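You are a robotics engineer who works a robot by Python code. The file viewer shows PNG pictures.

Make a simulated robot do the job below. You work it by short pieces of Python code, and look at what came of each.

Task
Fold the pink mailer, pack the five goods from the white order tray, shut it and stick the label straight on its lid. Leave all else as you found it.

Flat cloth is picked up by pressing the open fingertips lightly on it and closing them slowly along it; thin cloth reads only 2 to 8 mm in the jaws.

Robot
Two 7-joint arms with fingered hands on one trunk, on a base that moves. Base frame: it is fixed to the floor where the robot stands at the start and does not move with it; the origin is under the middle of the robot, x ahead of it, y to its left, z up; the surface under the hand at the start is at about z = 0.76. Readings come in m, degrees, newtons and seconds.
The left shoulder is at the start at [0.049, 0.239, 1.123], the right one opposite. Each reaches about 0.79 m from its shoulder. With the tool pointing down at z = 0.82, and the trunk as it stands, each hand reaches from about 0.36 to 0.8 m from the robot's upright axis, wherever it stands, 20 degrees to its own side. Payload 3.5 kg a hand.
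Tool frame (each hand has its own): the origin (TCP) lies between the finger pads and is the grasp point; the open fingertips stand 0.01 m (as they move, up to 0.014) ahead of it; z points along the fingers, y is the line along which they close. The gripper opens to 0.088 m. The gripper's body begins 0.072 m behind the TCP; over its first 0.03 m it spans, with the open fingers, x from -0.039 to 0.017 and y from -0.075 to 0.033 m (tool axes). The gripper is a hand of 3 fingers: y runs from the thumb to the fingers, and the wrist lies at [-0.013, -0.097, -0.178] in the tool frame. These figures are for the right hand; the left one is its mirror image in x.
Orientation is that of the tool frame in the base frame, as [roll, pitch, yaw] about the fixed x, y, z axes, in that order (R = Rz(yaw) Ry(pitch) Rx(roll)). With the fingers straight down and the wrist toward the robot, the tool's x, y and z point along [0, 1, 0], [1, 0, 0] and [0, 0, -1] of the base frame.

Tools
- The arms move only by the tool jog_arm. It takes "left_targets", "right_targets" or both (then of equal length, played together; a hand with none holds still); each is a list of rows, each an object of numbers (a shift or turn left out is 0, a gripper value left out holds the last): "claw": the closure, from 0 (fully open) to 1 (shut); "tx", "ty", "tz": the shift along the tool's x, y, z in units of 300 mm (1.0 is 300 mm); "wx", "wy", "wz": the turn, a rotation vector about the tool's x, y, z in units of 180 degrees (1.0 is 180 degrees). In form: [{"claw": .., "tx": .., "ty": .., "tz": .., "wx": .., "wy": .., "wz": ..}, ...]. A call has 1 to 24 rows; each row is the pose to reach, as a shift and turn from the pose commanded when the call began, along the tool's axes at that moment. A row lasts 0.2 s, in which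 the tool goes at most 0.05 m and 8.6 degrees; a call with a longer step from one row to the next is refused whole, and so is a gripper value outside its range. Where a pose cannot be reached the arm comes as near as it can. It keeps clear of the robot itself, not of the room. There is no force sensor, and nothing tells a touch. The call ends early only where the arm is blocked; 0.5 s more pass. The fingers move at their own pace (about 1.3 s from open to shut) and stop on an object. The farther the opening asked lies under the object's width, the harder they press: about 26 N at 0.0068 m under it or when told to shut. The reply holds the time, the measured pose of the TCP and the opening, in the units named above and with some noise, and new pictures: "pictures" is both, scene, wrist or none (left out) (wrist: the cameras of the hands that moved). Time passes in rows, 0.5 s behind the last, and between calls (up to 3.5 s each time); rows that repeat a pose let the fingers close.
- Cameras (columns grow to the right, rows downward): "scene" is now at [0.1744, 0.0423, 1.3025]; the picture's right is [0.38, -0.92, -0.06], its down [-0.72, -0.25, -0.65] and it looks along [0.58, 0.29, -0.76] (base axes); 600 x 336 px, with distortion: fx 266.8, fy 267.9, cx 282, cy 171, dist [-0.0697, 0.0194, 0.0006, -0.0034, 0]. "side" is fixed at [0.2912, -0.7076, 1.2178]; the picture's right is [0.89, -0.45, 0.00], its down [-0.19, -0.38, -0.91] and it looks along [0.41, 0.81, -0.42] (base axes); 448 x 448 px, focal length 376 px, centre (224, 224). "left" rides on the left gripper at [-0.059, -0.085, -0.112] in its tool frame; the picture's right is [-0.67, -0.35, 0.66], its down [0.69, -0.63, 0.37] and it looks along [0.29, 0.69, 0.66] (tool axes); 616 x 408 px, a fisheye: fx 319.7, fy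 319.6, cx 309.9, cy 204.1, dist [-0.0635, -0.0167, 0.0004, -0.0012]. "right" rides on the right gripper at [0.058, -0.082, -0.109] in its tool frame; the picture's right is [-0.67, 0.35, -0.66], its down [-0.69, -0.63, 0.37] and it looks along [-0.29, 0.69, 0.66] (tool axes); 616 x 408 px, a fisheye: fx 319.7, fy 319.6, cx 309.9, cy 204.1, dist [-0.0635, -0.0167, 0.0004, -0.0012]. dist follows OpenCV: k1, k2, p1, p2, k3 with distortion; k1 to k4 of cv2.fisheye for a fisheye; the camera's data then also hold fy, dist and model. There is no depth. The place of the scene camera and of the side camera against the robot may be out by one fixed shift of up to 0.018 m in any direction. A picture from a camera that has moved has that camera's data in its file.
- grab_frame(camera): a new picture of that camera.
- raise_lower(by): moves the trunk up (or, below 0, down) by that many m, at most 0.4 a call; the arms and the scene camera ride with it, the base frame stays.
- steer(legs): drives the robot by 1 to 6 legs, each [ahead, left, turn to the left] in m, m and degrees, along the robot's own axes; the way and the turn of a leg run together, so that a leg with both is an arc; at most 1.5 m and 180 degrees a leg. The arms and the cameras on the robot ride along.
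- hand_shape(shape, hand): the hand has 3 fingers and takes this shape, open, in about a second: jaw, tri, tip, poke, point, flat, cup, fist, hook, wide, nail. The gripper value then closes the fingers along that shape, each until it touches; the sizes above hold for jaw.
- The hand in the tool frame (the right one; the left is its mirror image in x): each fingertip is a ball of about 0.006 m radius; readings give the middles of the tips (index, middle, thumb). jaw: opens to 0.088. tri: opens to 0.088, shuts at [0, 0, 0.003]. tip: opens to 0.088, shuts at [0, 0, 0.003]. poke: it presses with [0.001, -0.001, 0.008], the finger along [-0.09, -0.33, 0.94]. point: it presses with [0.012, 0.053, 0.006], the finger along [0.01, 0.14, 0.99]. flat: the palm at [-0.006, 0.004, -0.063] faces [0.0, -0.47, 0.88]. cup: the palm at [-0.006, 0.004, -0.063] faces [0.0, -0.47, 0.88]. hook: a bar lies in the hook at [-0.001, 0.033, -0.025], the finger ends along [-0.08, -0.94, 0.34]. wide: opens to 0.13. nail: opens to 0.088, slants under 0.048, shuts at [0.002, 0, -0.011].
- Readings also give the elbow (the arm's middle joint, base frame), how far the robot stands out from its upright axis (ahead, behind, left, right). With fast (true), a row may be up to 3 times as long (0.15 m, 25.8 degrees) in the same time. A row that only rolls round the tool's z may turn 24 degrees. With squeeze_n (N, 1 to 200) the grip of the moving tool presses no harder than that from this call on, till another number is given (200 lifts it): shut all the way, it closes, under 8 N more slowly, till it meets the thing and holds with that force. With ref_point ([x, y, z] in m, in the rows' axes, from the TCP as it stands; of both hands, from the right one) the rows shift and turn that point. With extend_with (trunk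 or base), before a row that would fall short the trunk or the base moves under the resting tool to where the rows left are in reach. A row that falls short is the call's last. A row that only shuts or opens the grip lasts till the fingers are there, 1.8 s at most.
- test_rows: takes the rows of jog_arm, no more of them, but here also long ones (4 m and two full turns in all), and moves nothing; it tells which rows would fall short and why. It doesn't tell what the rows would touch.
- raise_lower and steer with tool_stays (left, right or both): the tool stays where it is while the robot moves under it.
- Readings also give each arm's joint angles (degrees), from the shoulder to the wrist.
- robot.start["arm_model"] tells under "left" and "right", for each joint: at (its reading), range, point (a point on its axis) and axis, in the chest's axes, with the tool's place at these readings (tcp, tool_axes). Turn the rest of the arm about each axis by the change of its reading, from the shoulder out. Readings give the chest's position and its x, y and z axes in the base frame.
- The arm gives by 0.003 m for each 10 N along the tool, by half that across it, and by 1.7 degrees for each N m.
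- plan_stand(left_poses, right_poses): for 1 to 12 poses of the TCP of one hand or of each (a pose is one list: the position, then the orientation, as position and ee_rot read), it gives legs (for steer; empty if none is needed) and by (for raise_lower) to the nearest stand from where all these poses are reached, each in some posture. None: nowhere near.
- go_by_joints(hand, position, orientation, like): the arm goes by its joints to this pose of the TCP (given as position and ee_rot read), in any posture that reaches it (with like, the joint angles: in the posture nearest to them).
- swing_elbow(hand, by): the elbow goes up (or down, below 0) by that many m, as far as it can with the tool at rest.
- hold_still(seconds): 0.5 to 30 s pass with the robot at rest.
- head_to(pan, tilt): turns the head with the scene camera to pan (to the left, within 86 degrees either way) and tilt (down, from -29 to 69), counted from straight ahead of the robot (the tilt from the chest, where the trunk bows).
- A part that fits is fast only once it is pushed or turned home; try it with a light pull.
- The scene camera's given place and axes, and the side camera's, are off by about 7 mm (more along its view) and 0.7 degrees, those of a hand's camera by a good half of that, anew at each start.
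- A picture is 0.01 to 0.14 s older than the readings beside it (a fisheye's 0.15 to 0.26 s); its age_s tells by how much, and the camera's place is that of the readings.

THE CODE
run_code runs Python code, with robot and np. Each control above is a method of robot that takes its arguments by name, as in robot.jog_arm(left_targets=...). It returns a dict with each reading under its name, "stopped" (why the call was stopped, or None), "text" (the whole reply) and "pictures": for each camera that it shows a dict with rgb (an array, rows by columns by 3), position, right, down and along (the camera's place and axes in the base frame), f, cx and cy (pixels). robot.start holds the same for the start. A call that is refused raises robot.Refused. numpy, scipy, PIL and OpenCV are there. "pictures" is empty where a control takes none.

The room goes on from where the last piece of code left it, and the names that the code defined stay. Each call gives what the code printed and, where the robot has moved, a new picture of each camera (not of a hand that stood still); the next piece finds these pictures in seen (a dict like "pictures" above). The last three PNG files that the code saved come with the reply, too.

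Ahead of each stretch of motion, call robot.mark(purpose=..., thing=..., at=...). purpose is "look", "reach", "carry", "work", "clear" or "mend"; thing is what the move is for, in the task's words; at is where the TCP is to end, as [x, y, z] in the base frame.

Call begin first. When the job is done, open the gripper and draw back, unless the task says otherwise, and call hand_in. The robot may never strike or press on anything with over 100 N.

Request:
begin()

```text
The code runs in /workdir/runs/start0.
t: 0.0
left_position: [0.3126, 0.466, 0.9802]
left_ee_rot: [-179.9, 0.1, 90.0]
left_gripper_width: 0.0873
left_shape: jaw
left_fingertips: [[-0.0048, 0.0482, 0.0016], [0.0086, 0.0494, 0.0036], [0.0, -0.0506, 0.001]]
left_joint angles: [-41.5, 68.0, 62.1, 132.1, 106.3, -81.8, 38.2]
left_elbow: [-0.0619, 0.5182, 1.0841]
right_position: [0.4845, 0.0032, 0.9761]
right_ee_rot: [-180.0, 0.0, 90.0]
right_gripper_width: 0.0875
right_shape: jaw
right_fingertips: [[0.0053, 0.0493, 0.0019], [-0.0089, 0.0505, 0.0027], [0.0, -0.0497, 0.0007]]
right_joint angles: [135.4, 36.1, -114.4, 112.1, -122.1, 66.0, -88.1]
right_elbow: [0.3291, -0.2414, 1.3186]
trunk travel left (down, up): [-0.2, 0.255]
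robot x, y, heading: [0.0008, 0.004, 0.1]
stands out: [0.549, 0.23, 0.577, 0.309]
chest position: [0.0232, 0.0019, 1.1217]
chest axes: [[0.9849, -0.0003, -0.173], [0.0, 1.0, -0.0017], [0.173, 0.0017, 0.9849]]
head pan, tilt: [22.5, 40.3]
at 0 s; pictures: scene, right, left, side
```

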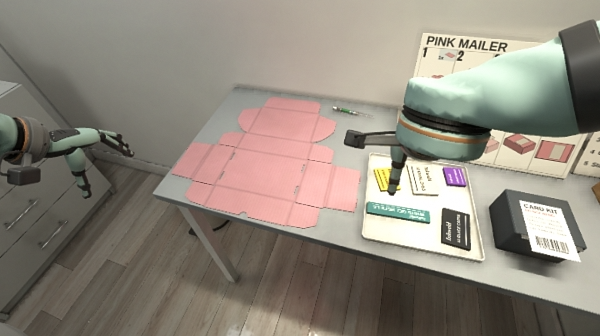

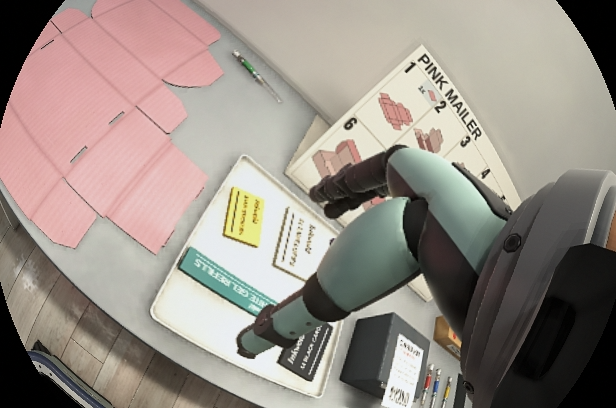

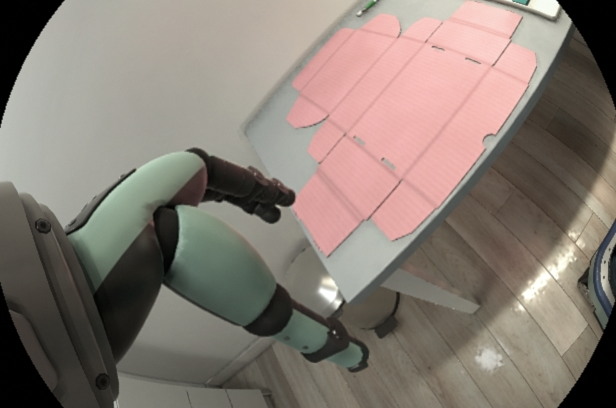

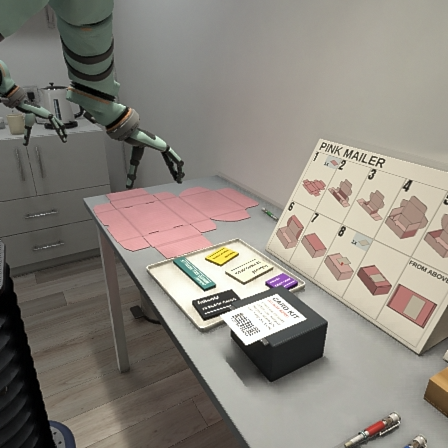

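```python
import cv2, os, json
from PIL import Image
print(robot.start.keys())
print(robot.start['text'] if 'text' in robot.start else None)
P=robot.start['pictures']
for k,v in P.items():
    print(k,{kk:(vv if kk!='rgb' else vv.shape) for kk,vv in v.items()})
print(json.dumps(robot.start['arm_model'],default=str))
def up(img,box=None,s=3,name='a.png'):
    im=Image.fromarray(np.asarray(img).astype(np.uint8))
    if box: im=im.crop(box)
    im=im.resize((int(im.width*s),int(im.height*s)),Image.LANCZOS)
    im.save(name)
up(P['side']['rgb'],(250,120,448,370),5,'side_board.png')
up(P['scene']['rgb'],None,2.5,'scene.png')
up(P['right']['rgb'],None,2.5,'right.png')
print(os.getcwd())
```

```text
dict_keys(['stopped', 'text', 't', 'left_position', 'left_ee_rot', 'left_gripper_width', 'left_shape', 'left_fingertips', 'left_joint angles', 'left_elbow', 'right_position', 'right_ee_rot', 'right_gripper_width', 'right_shape', 'right_fingertips', 'right_joint angles', 'right_elbow', 'trunk travel left (down, up)', 'robot x, y, heading', 'stands out', 'chest position', 'chest axes', 'head pan, tilt', 'pictures', 'arm_model'])
t: 0.0
left_position: [0.3126, 0.466, 0.9802]
left_ee_rot: [-179.9, 0.1, 90.0]
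left_gripper_width: 0.0873
left_shape: jaw
left_fingertips: [[-0.0048, 0.0482, 0.0016], [0.0086, 0.0494, 0.0036], [0.0, -0.0506, 0.001]]
left_joint angles: [-41.5, 68.0, 62.1, 132.1, 106.3, -81.8, 38.2]
left_elbow: [-0.0619, 0.5182, 1.0841]
right_position: [0.4845, 0.0032, 0.9761]
right_ee_rot: [-180.0, 0.0, 90.0]
right_gripper_width: 0.0875
right_shape: jaw
right_fingertips: [[0.0053, 0.0493, 0.0019], [-0.0089, 0.0505, 0.0027], [0.0, -0.0497, 0.0007]]
right_joint angles: [135.4, 36.1, -114.4, 112.1, -122.1, 66.0, -88.1]
right_elbow: [0.3291, -0.2414, 1.3186]
trunk travel left (down, up): [-0.2, 0.255]
robot x, y, heading: [0.0008, 0.004, 0.1]
stands out: [0.549, 0.23, 0.577, 0.309]
chest position: [0.0232, 0.0019, 1.1217]
chest axes: [[0.9849, -0.0003, -0.173], [0.0, 1.0, -0.0017], [0.173, 0.0017, 0.9849]]
head pan, tilt: [22.5, 40.3]
scene {'position': array([0.1744, 0.0423, 1.3025]), 'right': array([ 0.3769, -0.924 , -0.0646]), 'down': array([-0.7206, -0.2487, -0.6472]), 'along': array([ 0.582 ,  0.2905, -0.7595]), 'f': 266.8, 'cx': 282.0, 'cy': 171.0, 'fy': 267.9, 'dist': array([-0.0697,  0.0194,  0.0006, -0.0034,  0.    ]), 'model': 'radial', 'age_s': 0.114, 'rgb': (336, 600, 3)}
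right {'position': array([0.4014, 0.0613, 1.0851]), 'right': array([ 0.3468, -0.671 ,  0.6554]), 'down': array([-0.6318, -0.6835, -0.3656]), 'along': array([ 0.6932, -0.2873, -0.661 ]), 'f': 319.7, 'cx': 309.9, 'cy': 204.1, 'fy': 319.6, 'dist': array([-0.0635, -0.0167,  0.0004, -0.0012]), 'model': 'fisheye', 'age_s': 0.19, 'rgb': (408, 616, 3)}
left {'position': array([0.2253, 0.4079, 1.0928]), 'right': array([-0.3502, -0.6692, -0.6554]), 'down': array([-0.6272,  0.6871, -0.3667]), 'along': array([ 0.6957,  0.2827, -0.6604]), 'f': 319.7, 'cx': 309.9, 'cy': 204.1, 'fy': 319.6, 'dist': array([-0.0635, -0.0167,  0.0004, -0.0012]), 'model': 'fisheye', 'age_s': 0.239, 'rgb': (408, 616, 3)}
side {'position': array([ 0.2912, -0.7076,  1.2178]), 'right': array([ 0.8918, -0.4524,  0.    ]), 'down': array([-0.192 , -0.3785, -0.9055]), 'along': array([ 0.4096,  0.8075, -0.4245]), 'f': 376.0, 'cx': 224.0, 'cy': 224.0, 'age_s': 0.107, 'rgb': (448, 448, 3)}
{"left": {"at": [-41.53, 68.0, 62.11, 132.11, 106.34, -81.81, 38.17], "range": [[-66.0, 170.0], [-23.0, 147.0], [-147.0, 147.0], [2.0, 144.0], [-164.0, 164.0], [-164.0, 164.0], [-172.0, 172.0]], "point": [[0.0374, 0.1711, 0.0012], [0.0241, 0.237, 0.006], [-0.0137, 0.3166, -0.0141], [-0.0788, 0.5158, -0.0505], [0.008, 0.522, -0.0101], [0.1785, 0.4755, 0.0709], [0.2187, 0.4755, 0.0334]], "axis": [[0.0009, -0.9548, -0.2971], [0.7499, 0.1972, -0.6315], [0.4188, -0.8804, 0.2223], [0.4232, -0.0274, -0.9056], [-0.8769, 0.2392, -0.417], [-0.7312, -0.6802, -0.052], [-0.7316, -0.001, 0.6817]], "slides": [false, false, false, false, false, false, false], "tcp": [0.3048, 0.4631, -0.0873], "tool_axes": [[0.0006, 1.0, 0.0022], [0.9847, -0.001, 0.174], [0.174, 0.002, -0.9847]]}, "right": {"at": [135.45, 36.06, -114.37, 112.07, -122.13, 65.96, -88.15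], "range": [[-66.0, 170.0], [-23.0, 147.0], [-147.0, 147.0], [2.0, 144.0], [-164.0, 164.0], [-164.0, 164.0], [-172.0, 172.0]], "point": [[0.0375, -0.1749, 0.0006], [0.0514, -0.2323, 0.0331], [0.1112, -0.2423, 0.1001], [0.2653, -0.2425, 0.2468], [0.3082, -0.1651, 0.2098], [0.3501, -0.0128, 0.0965], [0.3904, -0.0127, 0.059]], "axis": [[-0.0004, -0.9558, 0.2939], [0.7141, -0.206, -0.669], [0.6623, -0.1108, 0.741], [-0.5569, 0.5888, 0.5858], [0.2157, 0.7837, -0.5826], [-0.2237, -0.0245, -0.9744], [0.7319, 0.001, -0.6814]], "slides": [false, false, false, false, false, false, false], "tcp": [0.4765, 0.0002, -0.0616], "tool_axes": [[0.0016, 1.0, 0.0032], [0.9847, -0.0022, 0.1744], [0.1745, 0.0029, -0.9847]]}}
/workdir/runs/start0
at 0 s; pictures: side_board.png, scene.png, right.png
```

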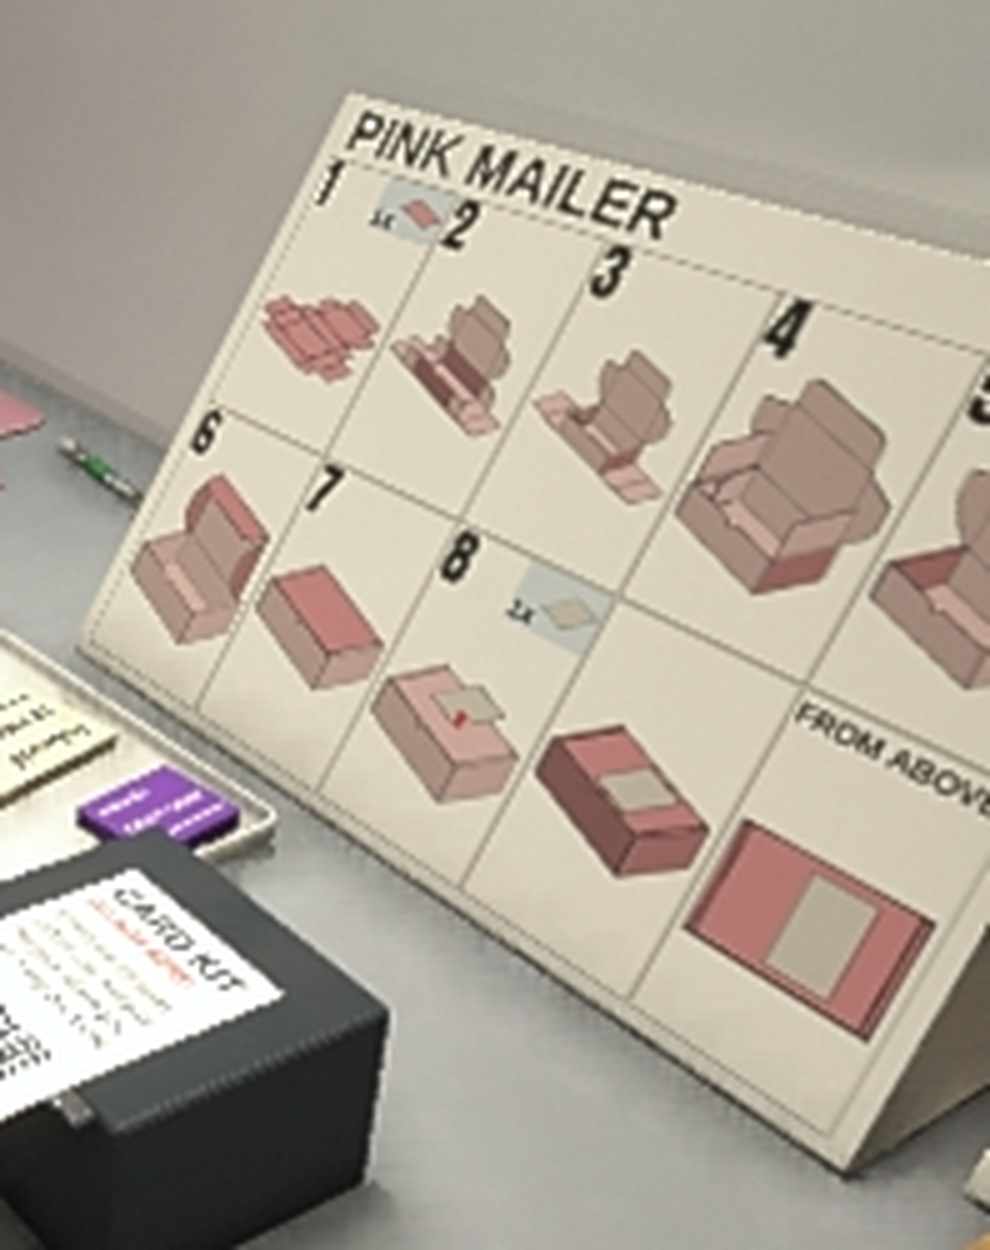

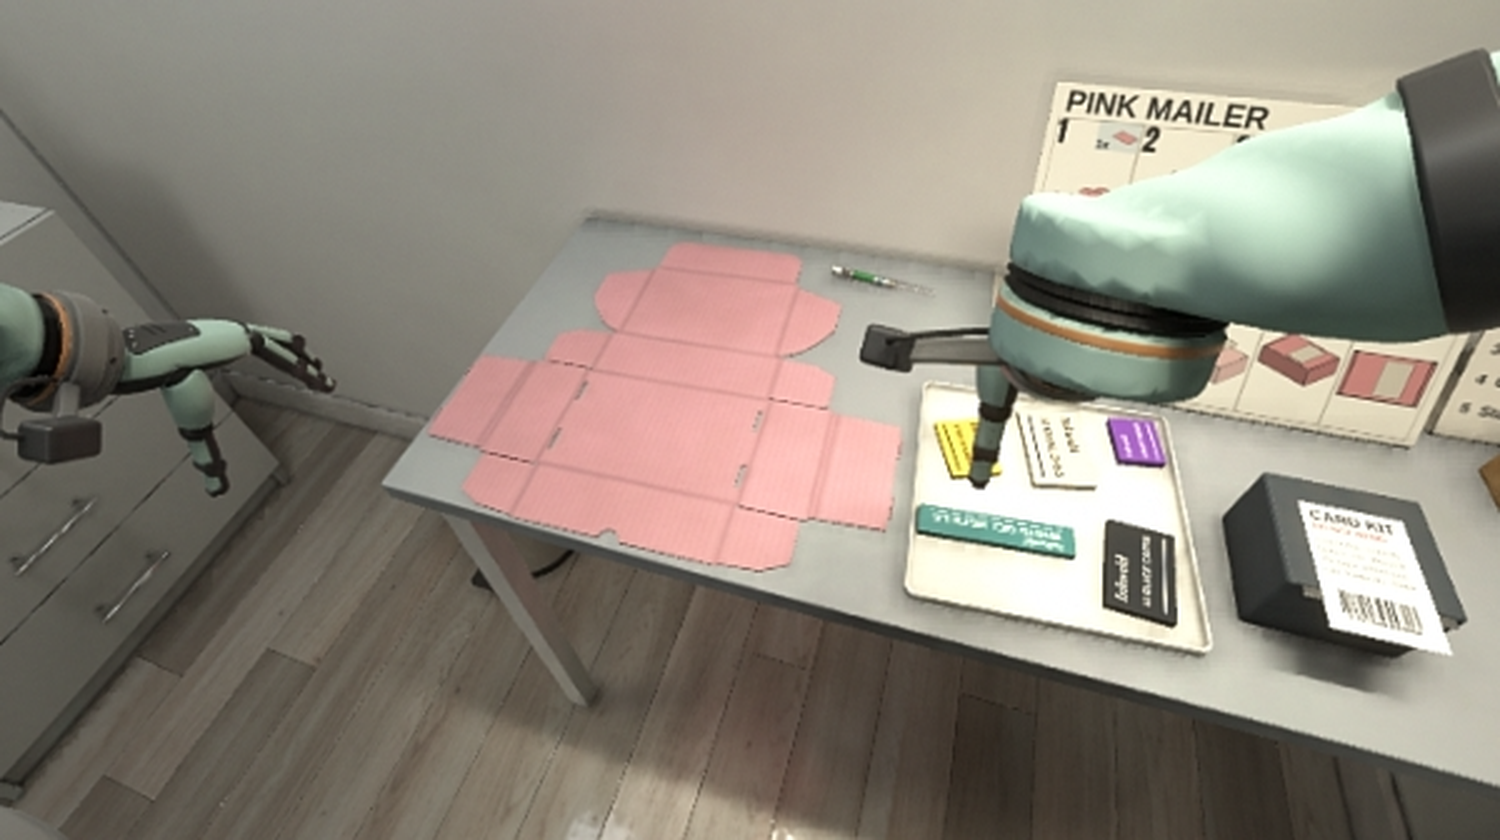

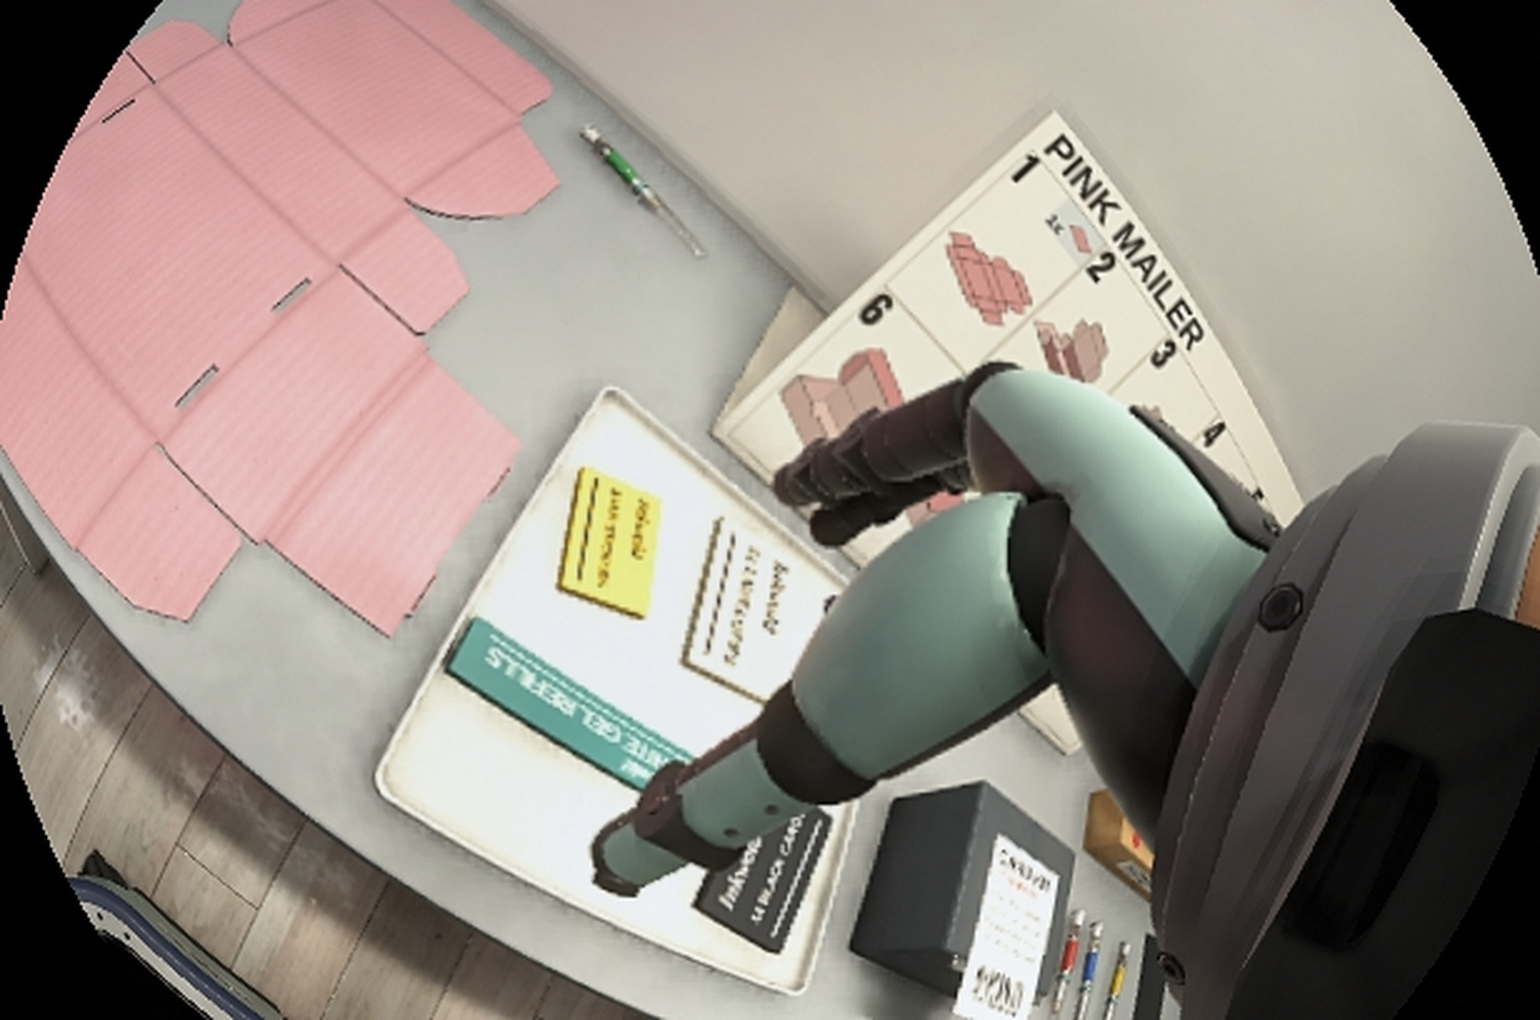

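```python
from scipy.spatial.transform import Rotation as Rot
def proj(c,X):
    X=np.atleast_2d(np.asarray(X,float)); d=X-c['position']
    x=d@c['right']; y=d@c['down']; z=d@c['along']
    f=c['f']; fy=c.get('fy',f); m=c.get('model')
    if m=='fisheye':
        r=np.hypot(x,y); th=np.arctan2(r,z); k=c['dist']
        td=th*(1+k[0]*th**2+k[1]*th**4+k[2]*th**6+k[3]*th**8)
        s=td/np.maximum(r,1e-12); u=x*s; v=y*s
        bad=th>1.45
    elif m=='radial':
        a=x/z;b=y/z;r2=a*a+b*b;k1,k2,p1,p2,k3=c['dist']
        g=1+k1*r2+k2*r2**2+k3*r2**3
        u=a*g+2*p1*a*b+p2*(r2+2*a*a); v=b*g+p1*(r2+2*b*b)+2*p2*a*b
        bad=(z<=0)|(r2>3.5)
    else:
        u=x/z;v=y/z; bad=z<=0
    o=np.stack([c['cx']+f*u,c['cy']+fy*v],1); o[bad]=-1e4
    return o
def ray(c,uv):
    uv=np.atleast_2d(np.asarray(uv,float)); f=c['f']; fy=c.get('fy',f); m=c.get('model')
    K=np.array([[f,0,c['cx']],[0,fy,c['cy']],[0,0,1.]])
    if m=='fisheye':
        u=(uv[:,0]-c['cx'])/f; v=(uv[:,1]-c['cy'])/fy; td=np.hypot(u,v); th=td.copy(); k=c['dist']
        for i in range(30):
            th=td/(1+k[0]*th**2+k[1]*th**4+k[2]*th**6+k[3]*th**8)
        s=np.sin(th)/np.maximum(td,1e-12); d=np.stack([u*s,v*s,np.cos(th)],1)
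    elif m=='radial':
        n=cv2.undistortPointsIter(uv.reshape(-1,1,2),K,np.array(c['dist']),None,None,(cv2.TERM_CRITERIA_COUNT,50,0)).reshape(-1,2)
        d=np.c_[n,np.ones(len(n))]
    else:
        d=np.stack([(uv[:,0]-c['cx'])/f,(uv[:,1]-c['cy'])/f,np.ones(len(uv))],1)
    D=d@np.array([c['right'],c['down'],c['along']]); return D/np.linalg.norm(D,axis=1,keepdims=True)
def onz(c,uv,z):
    D=ray(c,uv); t=(z-c['position'][2])/D[:,2]; return c['position']+D*t[:,None]
def tri(obs):
    A=np.zeros((3,3));b=np.zeros(3)
    for c,uv in obs:
        d=ray(c,uv)[0]; M=np.eye(3)-np.outer(d,d); A+=M; b+=M@c['position']
    X=np.linalg.solve(A,b)
    return X,[np.round(proj(c,X)[0]-uv,1) for c,uv in obs]
def ortho(c,z,xr,yr,res=0.0005,name=None,grid=0.05):
    xs=np.arange(xr[1],xr[0],-res); ys=np.arange(yr[1],yr[0],-res)
    Y,X=np.meshgrid(ys,xs); uv=proj(c,np.c_[X.ravel(),Y.ravel(),np.full(X.size,z)]).astype(np.float32)
    im=cv2.remap(np.asarray(c['rgb']).astype(np.uint8),uv[:,0].reshape(X.shape),uv[:,1].reshape(X.shape),cv2.INTER_CUBIC)
    if grid:
        for x in np.arange(np.ceil(xr[0]/grid)*grid,xr[1],grid):
            r=int(round((xr[1]-x)/res)); cv2.putText(im,'%.2f'%x,(2,r),0,0.45,(255,255,0),1)
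            for y in np.arange(np.ceil(yr[0]/grid)*grid,yr[1],grid):
                cc=int(round((yr[1]-y)/res)); cv2.drawMarker(im,(cc,r),(0,0,255),cv2.MARKER_CROSS,7,1)
        for y in np.arange(np.ceil(yr[0]/grid)*grid,yr[1],grid):
            cc=int(round((yr[1]-y)/res)); cv2.putText(im,'%.2f'%y,(cc-15,12),0,0.45,(255,255,0),1)
    if name: Image.fromarray(im).save(name)
    return im
def grab(cam,n=4):
    fs=[robot.grab_frame(camera=cam)['pictures'][cam] for i in range(n)]
    c=dict(fs[-1]); c['rgb']=np.mean([f['rgb'].astype(float) for f in fs],0).round().astype(np.uint8)
    c['position']=np.mean([f['position'] for f in fs],0)
    return c
C0={k:grab(k,6) for k in ['scene','side','left','right']}
ortho(C0['scene'],0.76,(0.25,0.9),(-0.35,0.6),0.0007,'o_scene.png')
ortho(C0['left'],0.76,(0.25,0.9),(-0.1,0.6),0.0006,'o_left.png')
ortho(C0['right'],0.76,(0.25,0.9),(-0.35,0.6),0.0007,'o_right.png')
print(robot.grab_frame(camera='side')['text'])
```

```text
taken
at 0 s; pictures: o_scene.png, o_left.png, o_right.png
```

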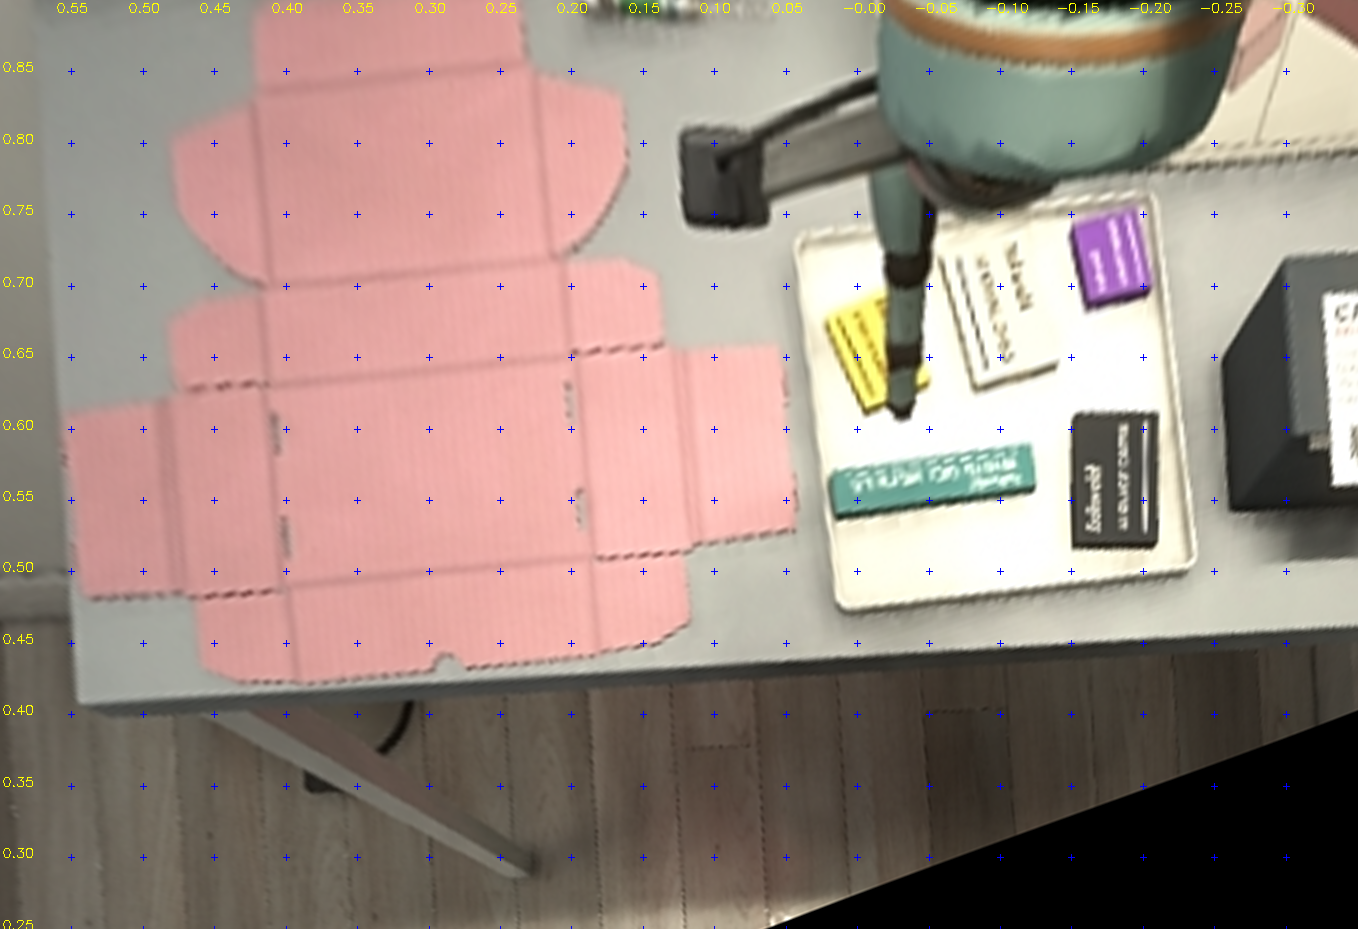

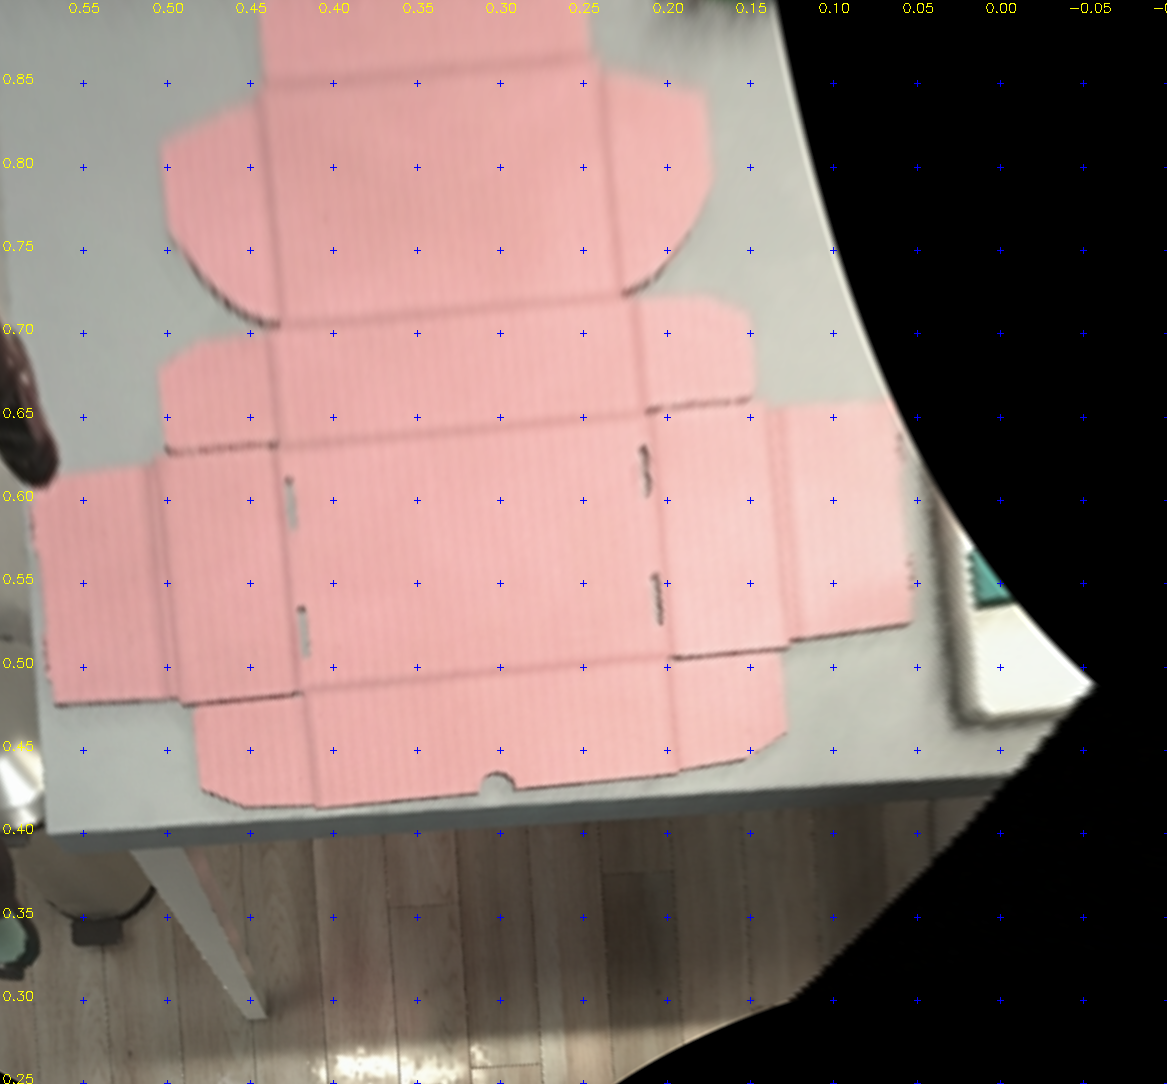

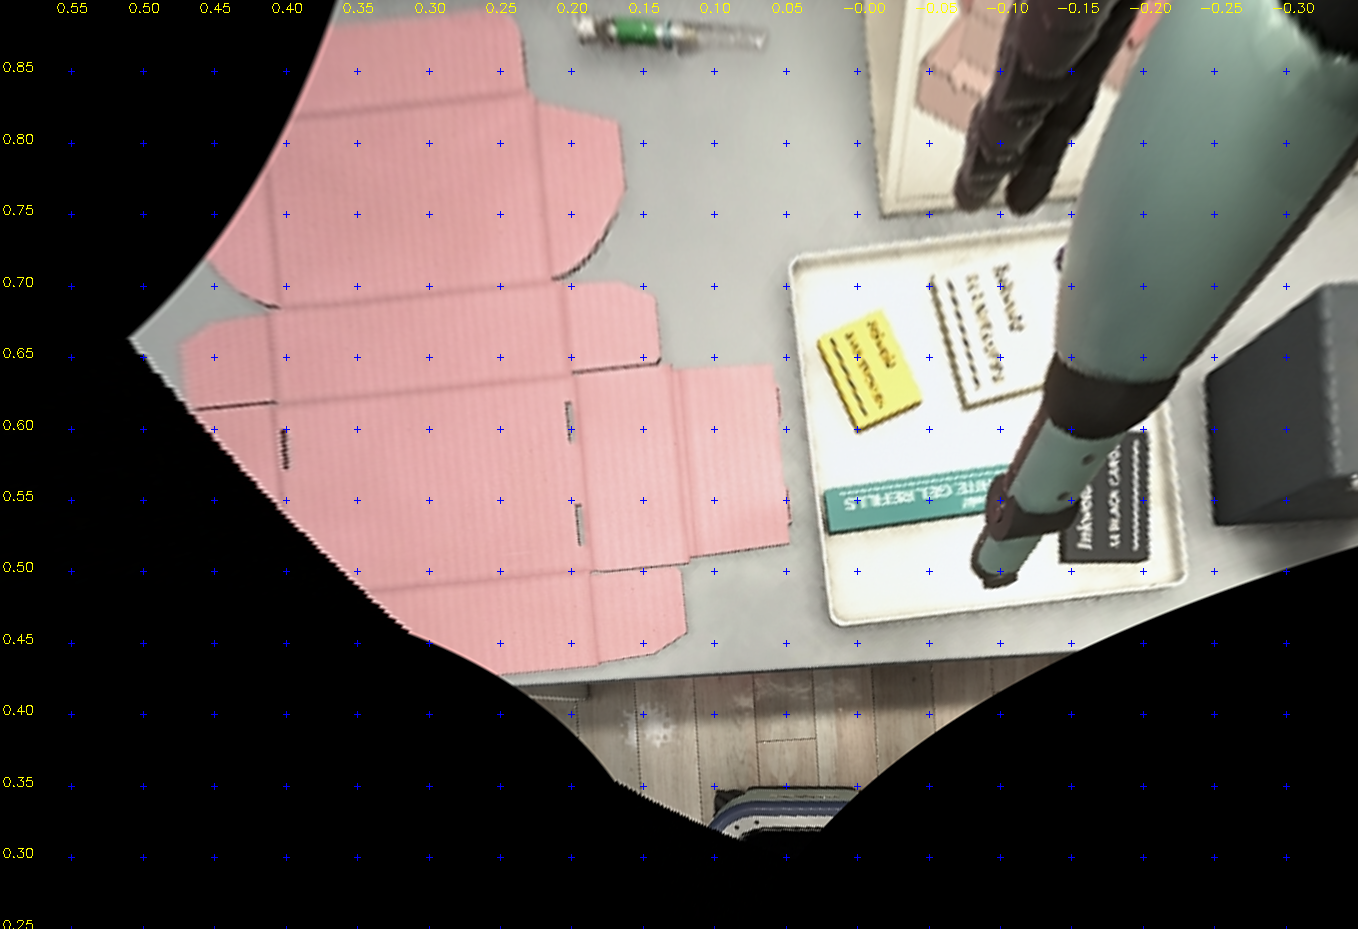

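```python
robot.mark(purpose='look',thing='instruction card',at=[0.4845,0.0032,0.9761])
r=robot.head_to(pan=-35,tilt=28)
print(r['text'])
Ch=grab('scene',8)
up(Ch['rgb'],None,2.5,'scene.png')
```

```text
t: 1.7
left_position: [0.3124, 0.4661, 0.9804]
left_ee_rot: [-179.9, 0.1, 90.0]
left_gripper_width: 0.0873
left_shape: jaw
left_fingertips: [[-0.0048, 0.0482, 0.0016], [0.0086, 0.0494, 0.0036], [0.0, -0.0506, 0.001]]
left_joint angles: [-41.6, 68.0, 62.2, 132.0, 106.5, -81.9, 38.1]
left_elbow: [-0.0619, 0.5182, 1.0841]
right_position: [0.4844, 0.0032, 0.9762]
right_ee_rot: [-179.9, 0.1, 90.0]
right_gripper_width: 0.0875
right_shape: jaw
right_fingertips: [[0.0053, 0.0493, 0.0019], [-0.0089, 0.0505, 0.0027], [0.0, -0.0497, 0.0007]]
right_joint angles: [135.5, 36.0, -114.3, 112.0, -122.0, 66.0, -88.3]
right_elbow: [0.3291, -0.2414, 1.3186]
trunk travel left (down, up): [-0.2, 0.255]
robot x, y, heading: [0.0008, 0.004, 0.1]
stands out: [0.549, 0.23, 0.577, 0.309]
chest position: [0.0232, 0.0019, 1.1217]
chest axes: [[0.9849, -0.0003, -0.173], [0.0, 1.0, -0.0017], [0.173, 0.0016, 0.9849]]
head pan, tilt: [-34.9, 28.0]
at 2 s; pictures: scene, side, scene.png
```

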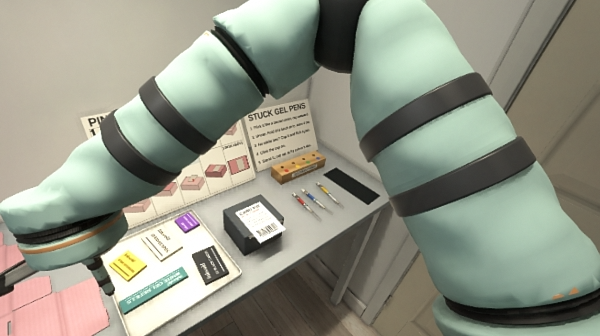

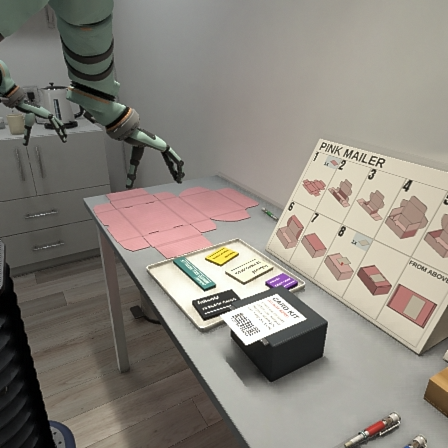

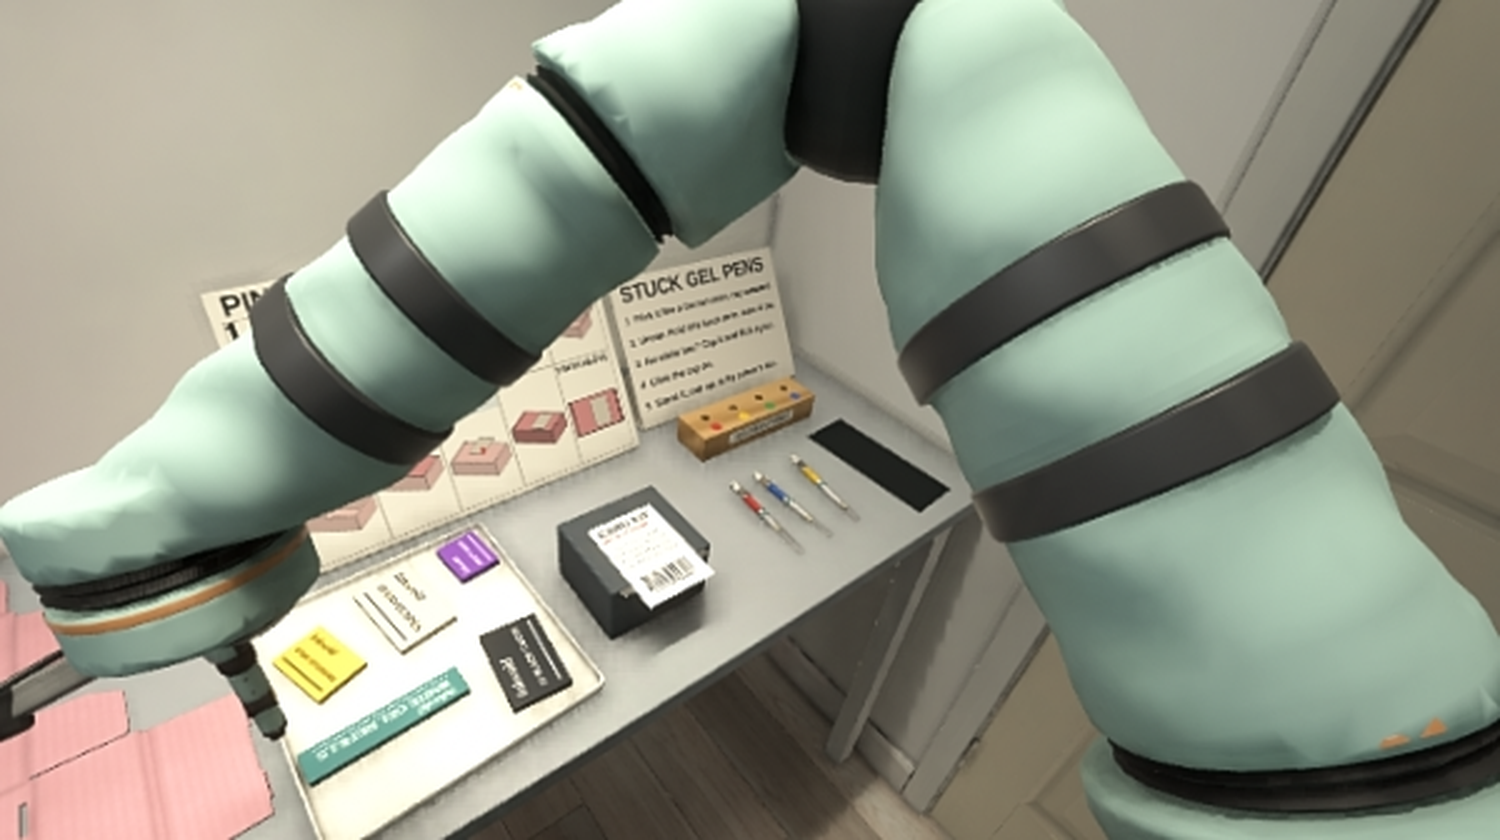

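```python
Cs=grab('side',24)
up(Cs['rgb'],(295,160,375,230),14,'b1.png')
up(Cs['rgb'],(368,180,448,250),14,'b2.png')
up(Cs['rgb'],(268,205,368,290),12,'b3.png')
```

```text
at 2 s; pictures: b1.png, b2.png, b3.png
```

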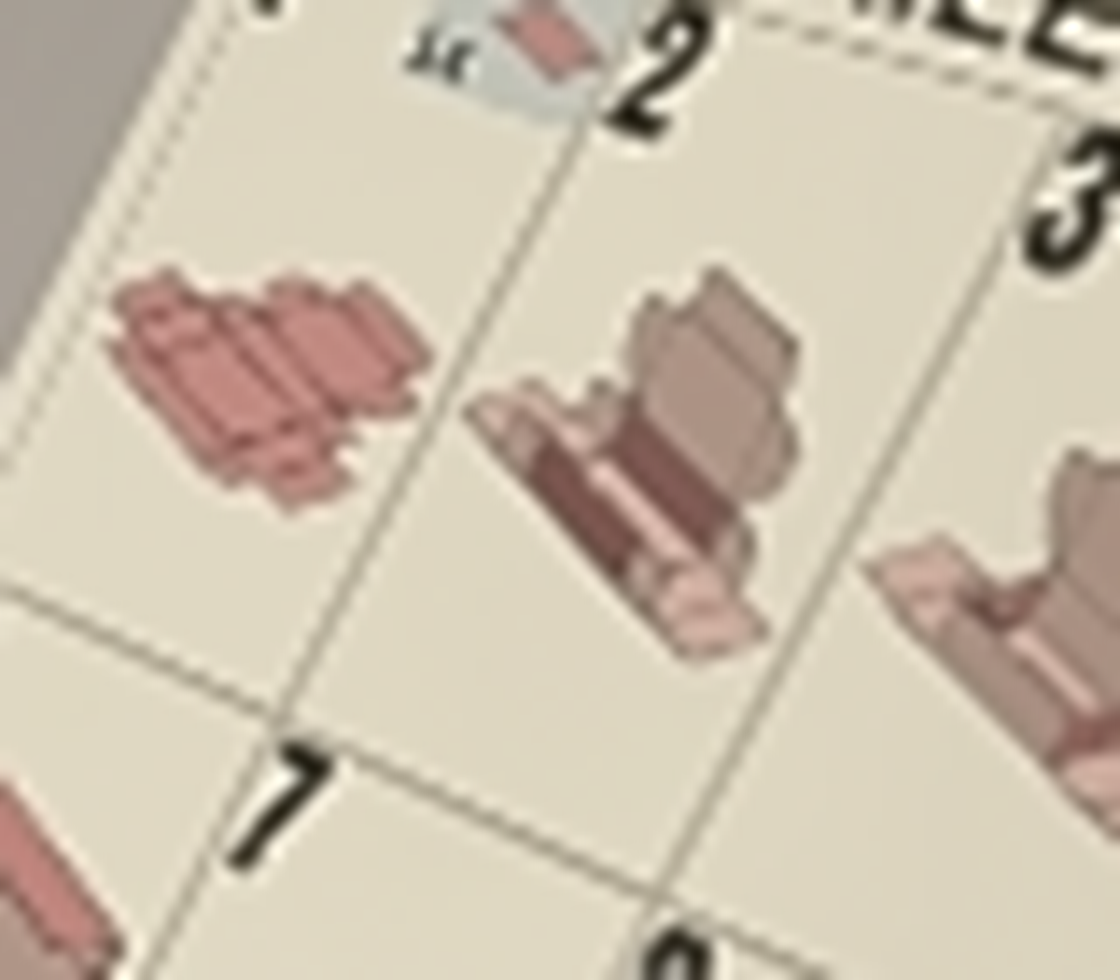

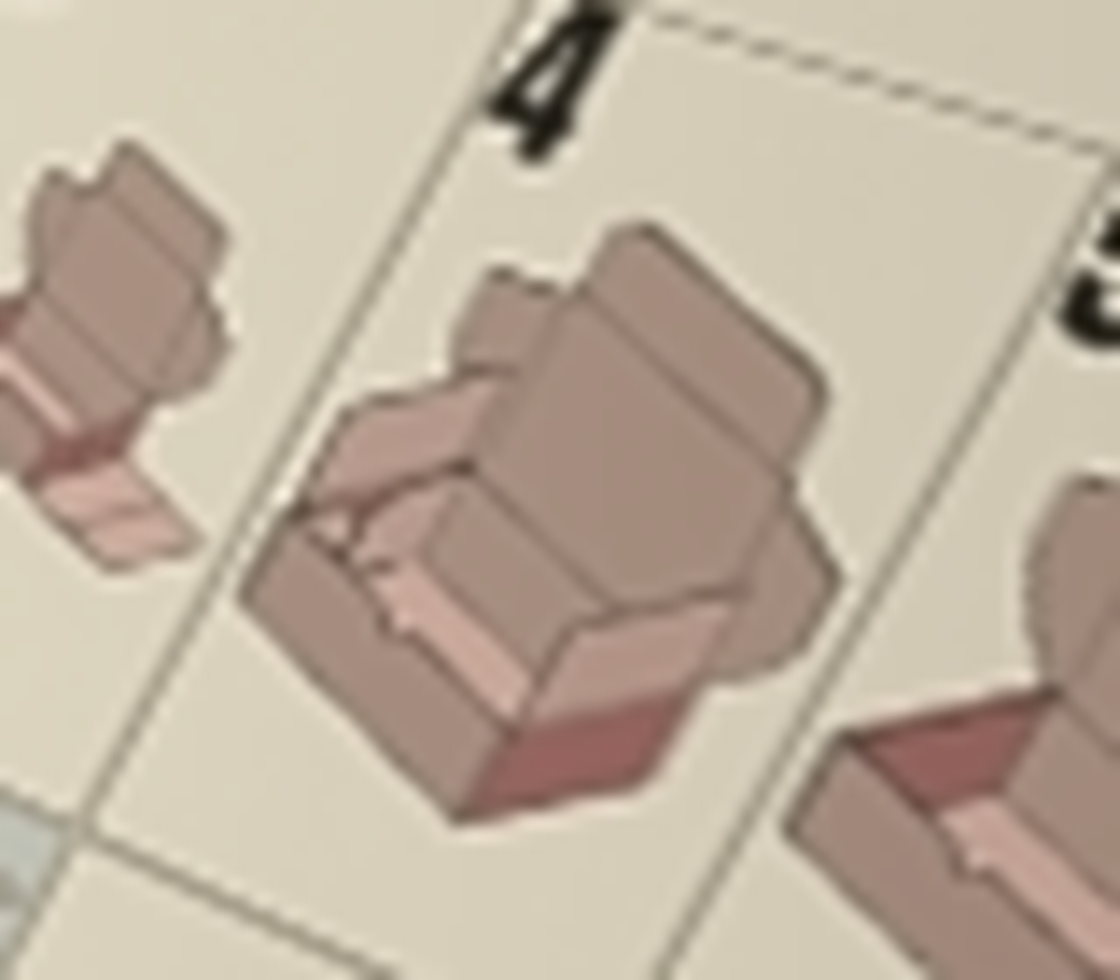

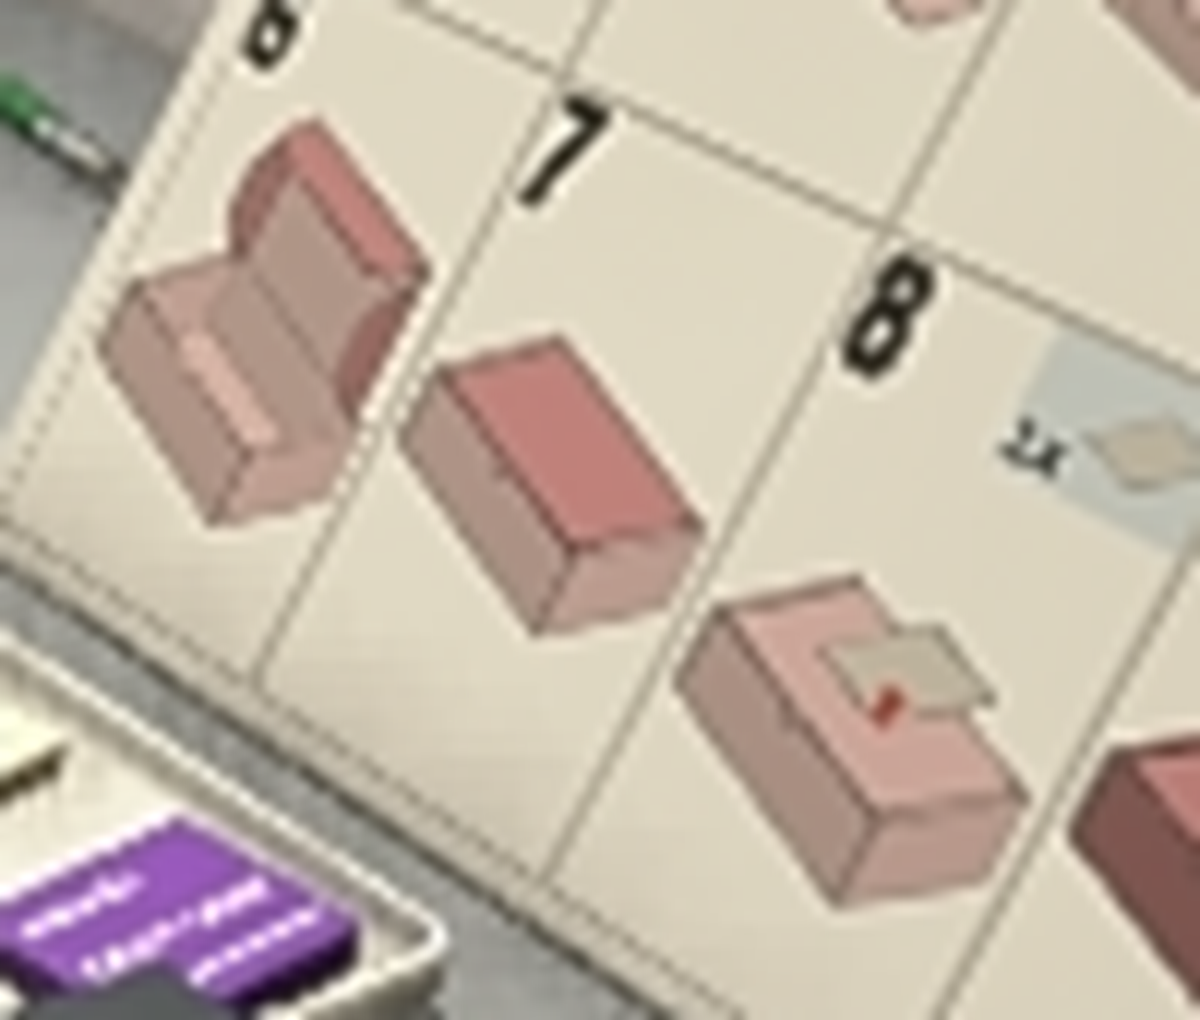

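```python
C0['left']=grab('left',16); C0['right']=grab('right',16)
up(C0['left']['rgb'],(270,0,570,270),5,'l.png')
up(C0['right']['rgb'],(0,0,260,270),5,'r.png')
up(Cs['rgb'],(80,170,300,300),6.5,'s.png')
```

```text
at 2 s; pictures: l.png, r.png, s.png
```

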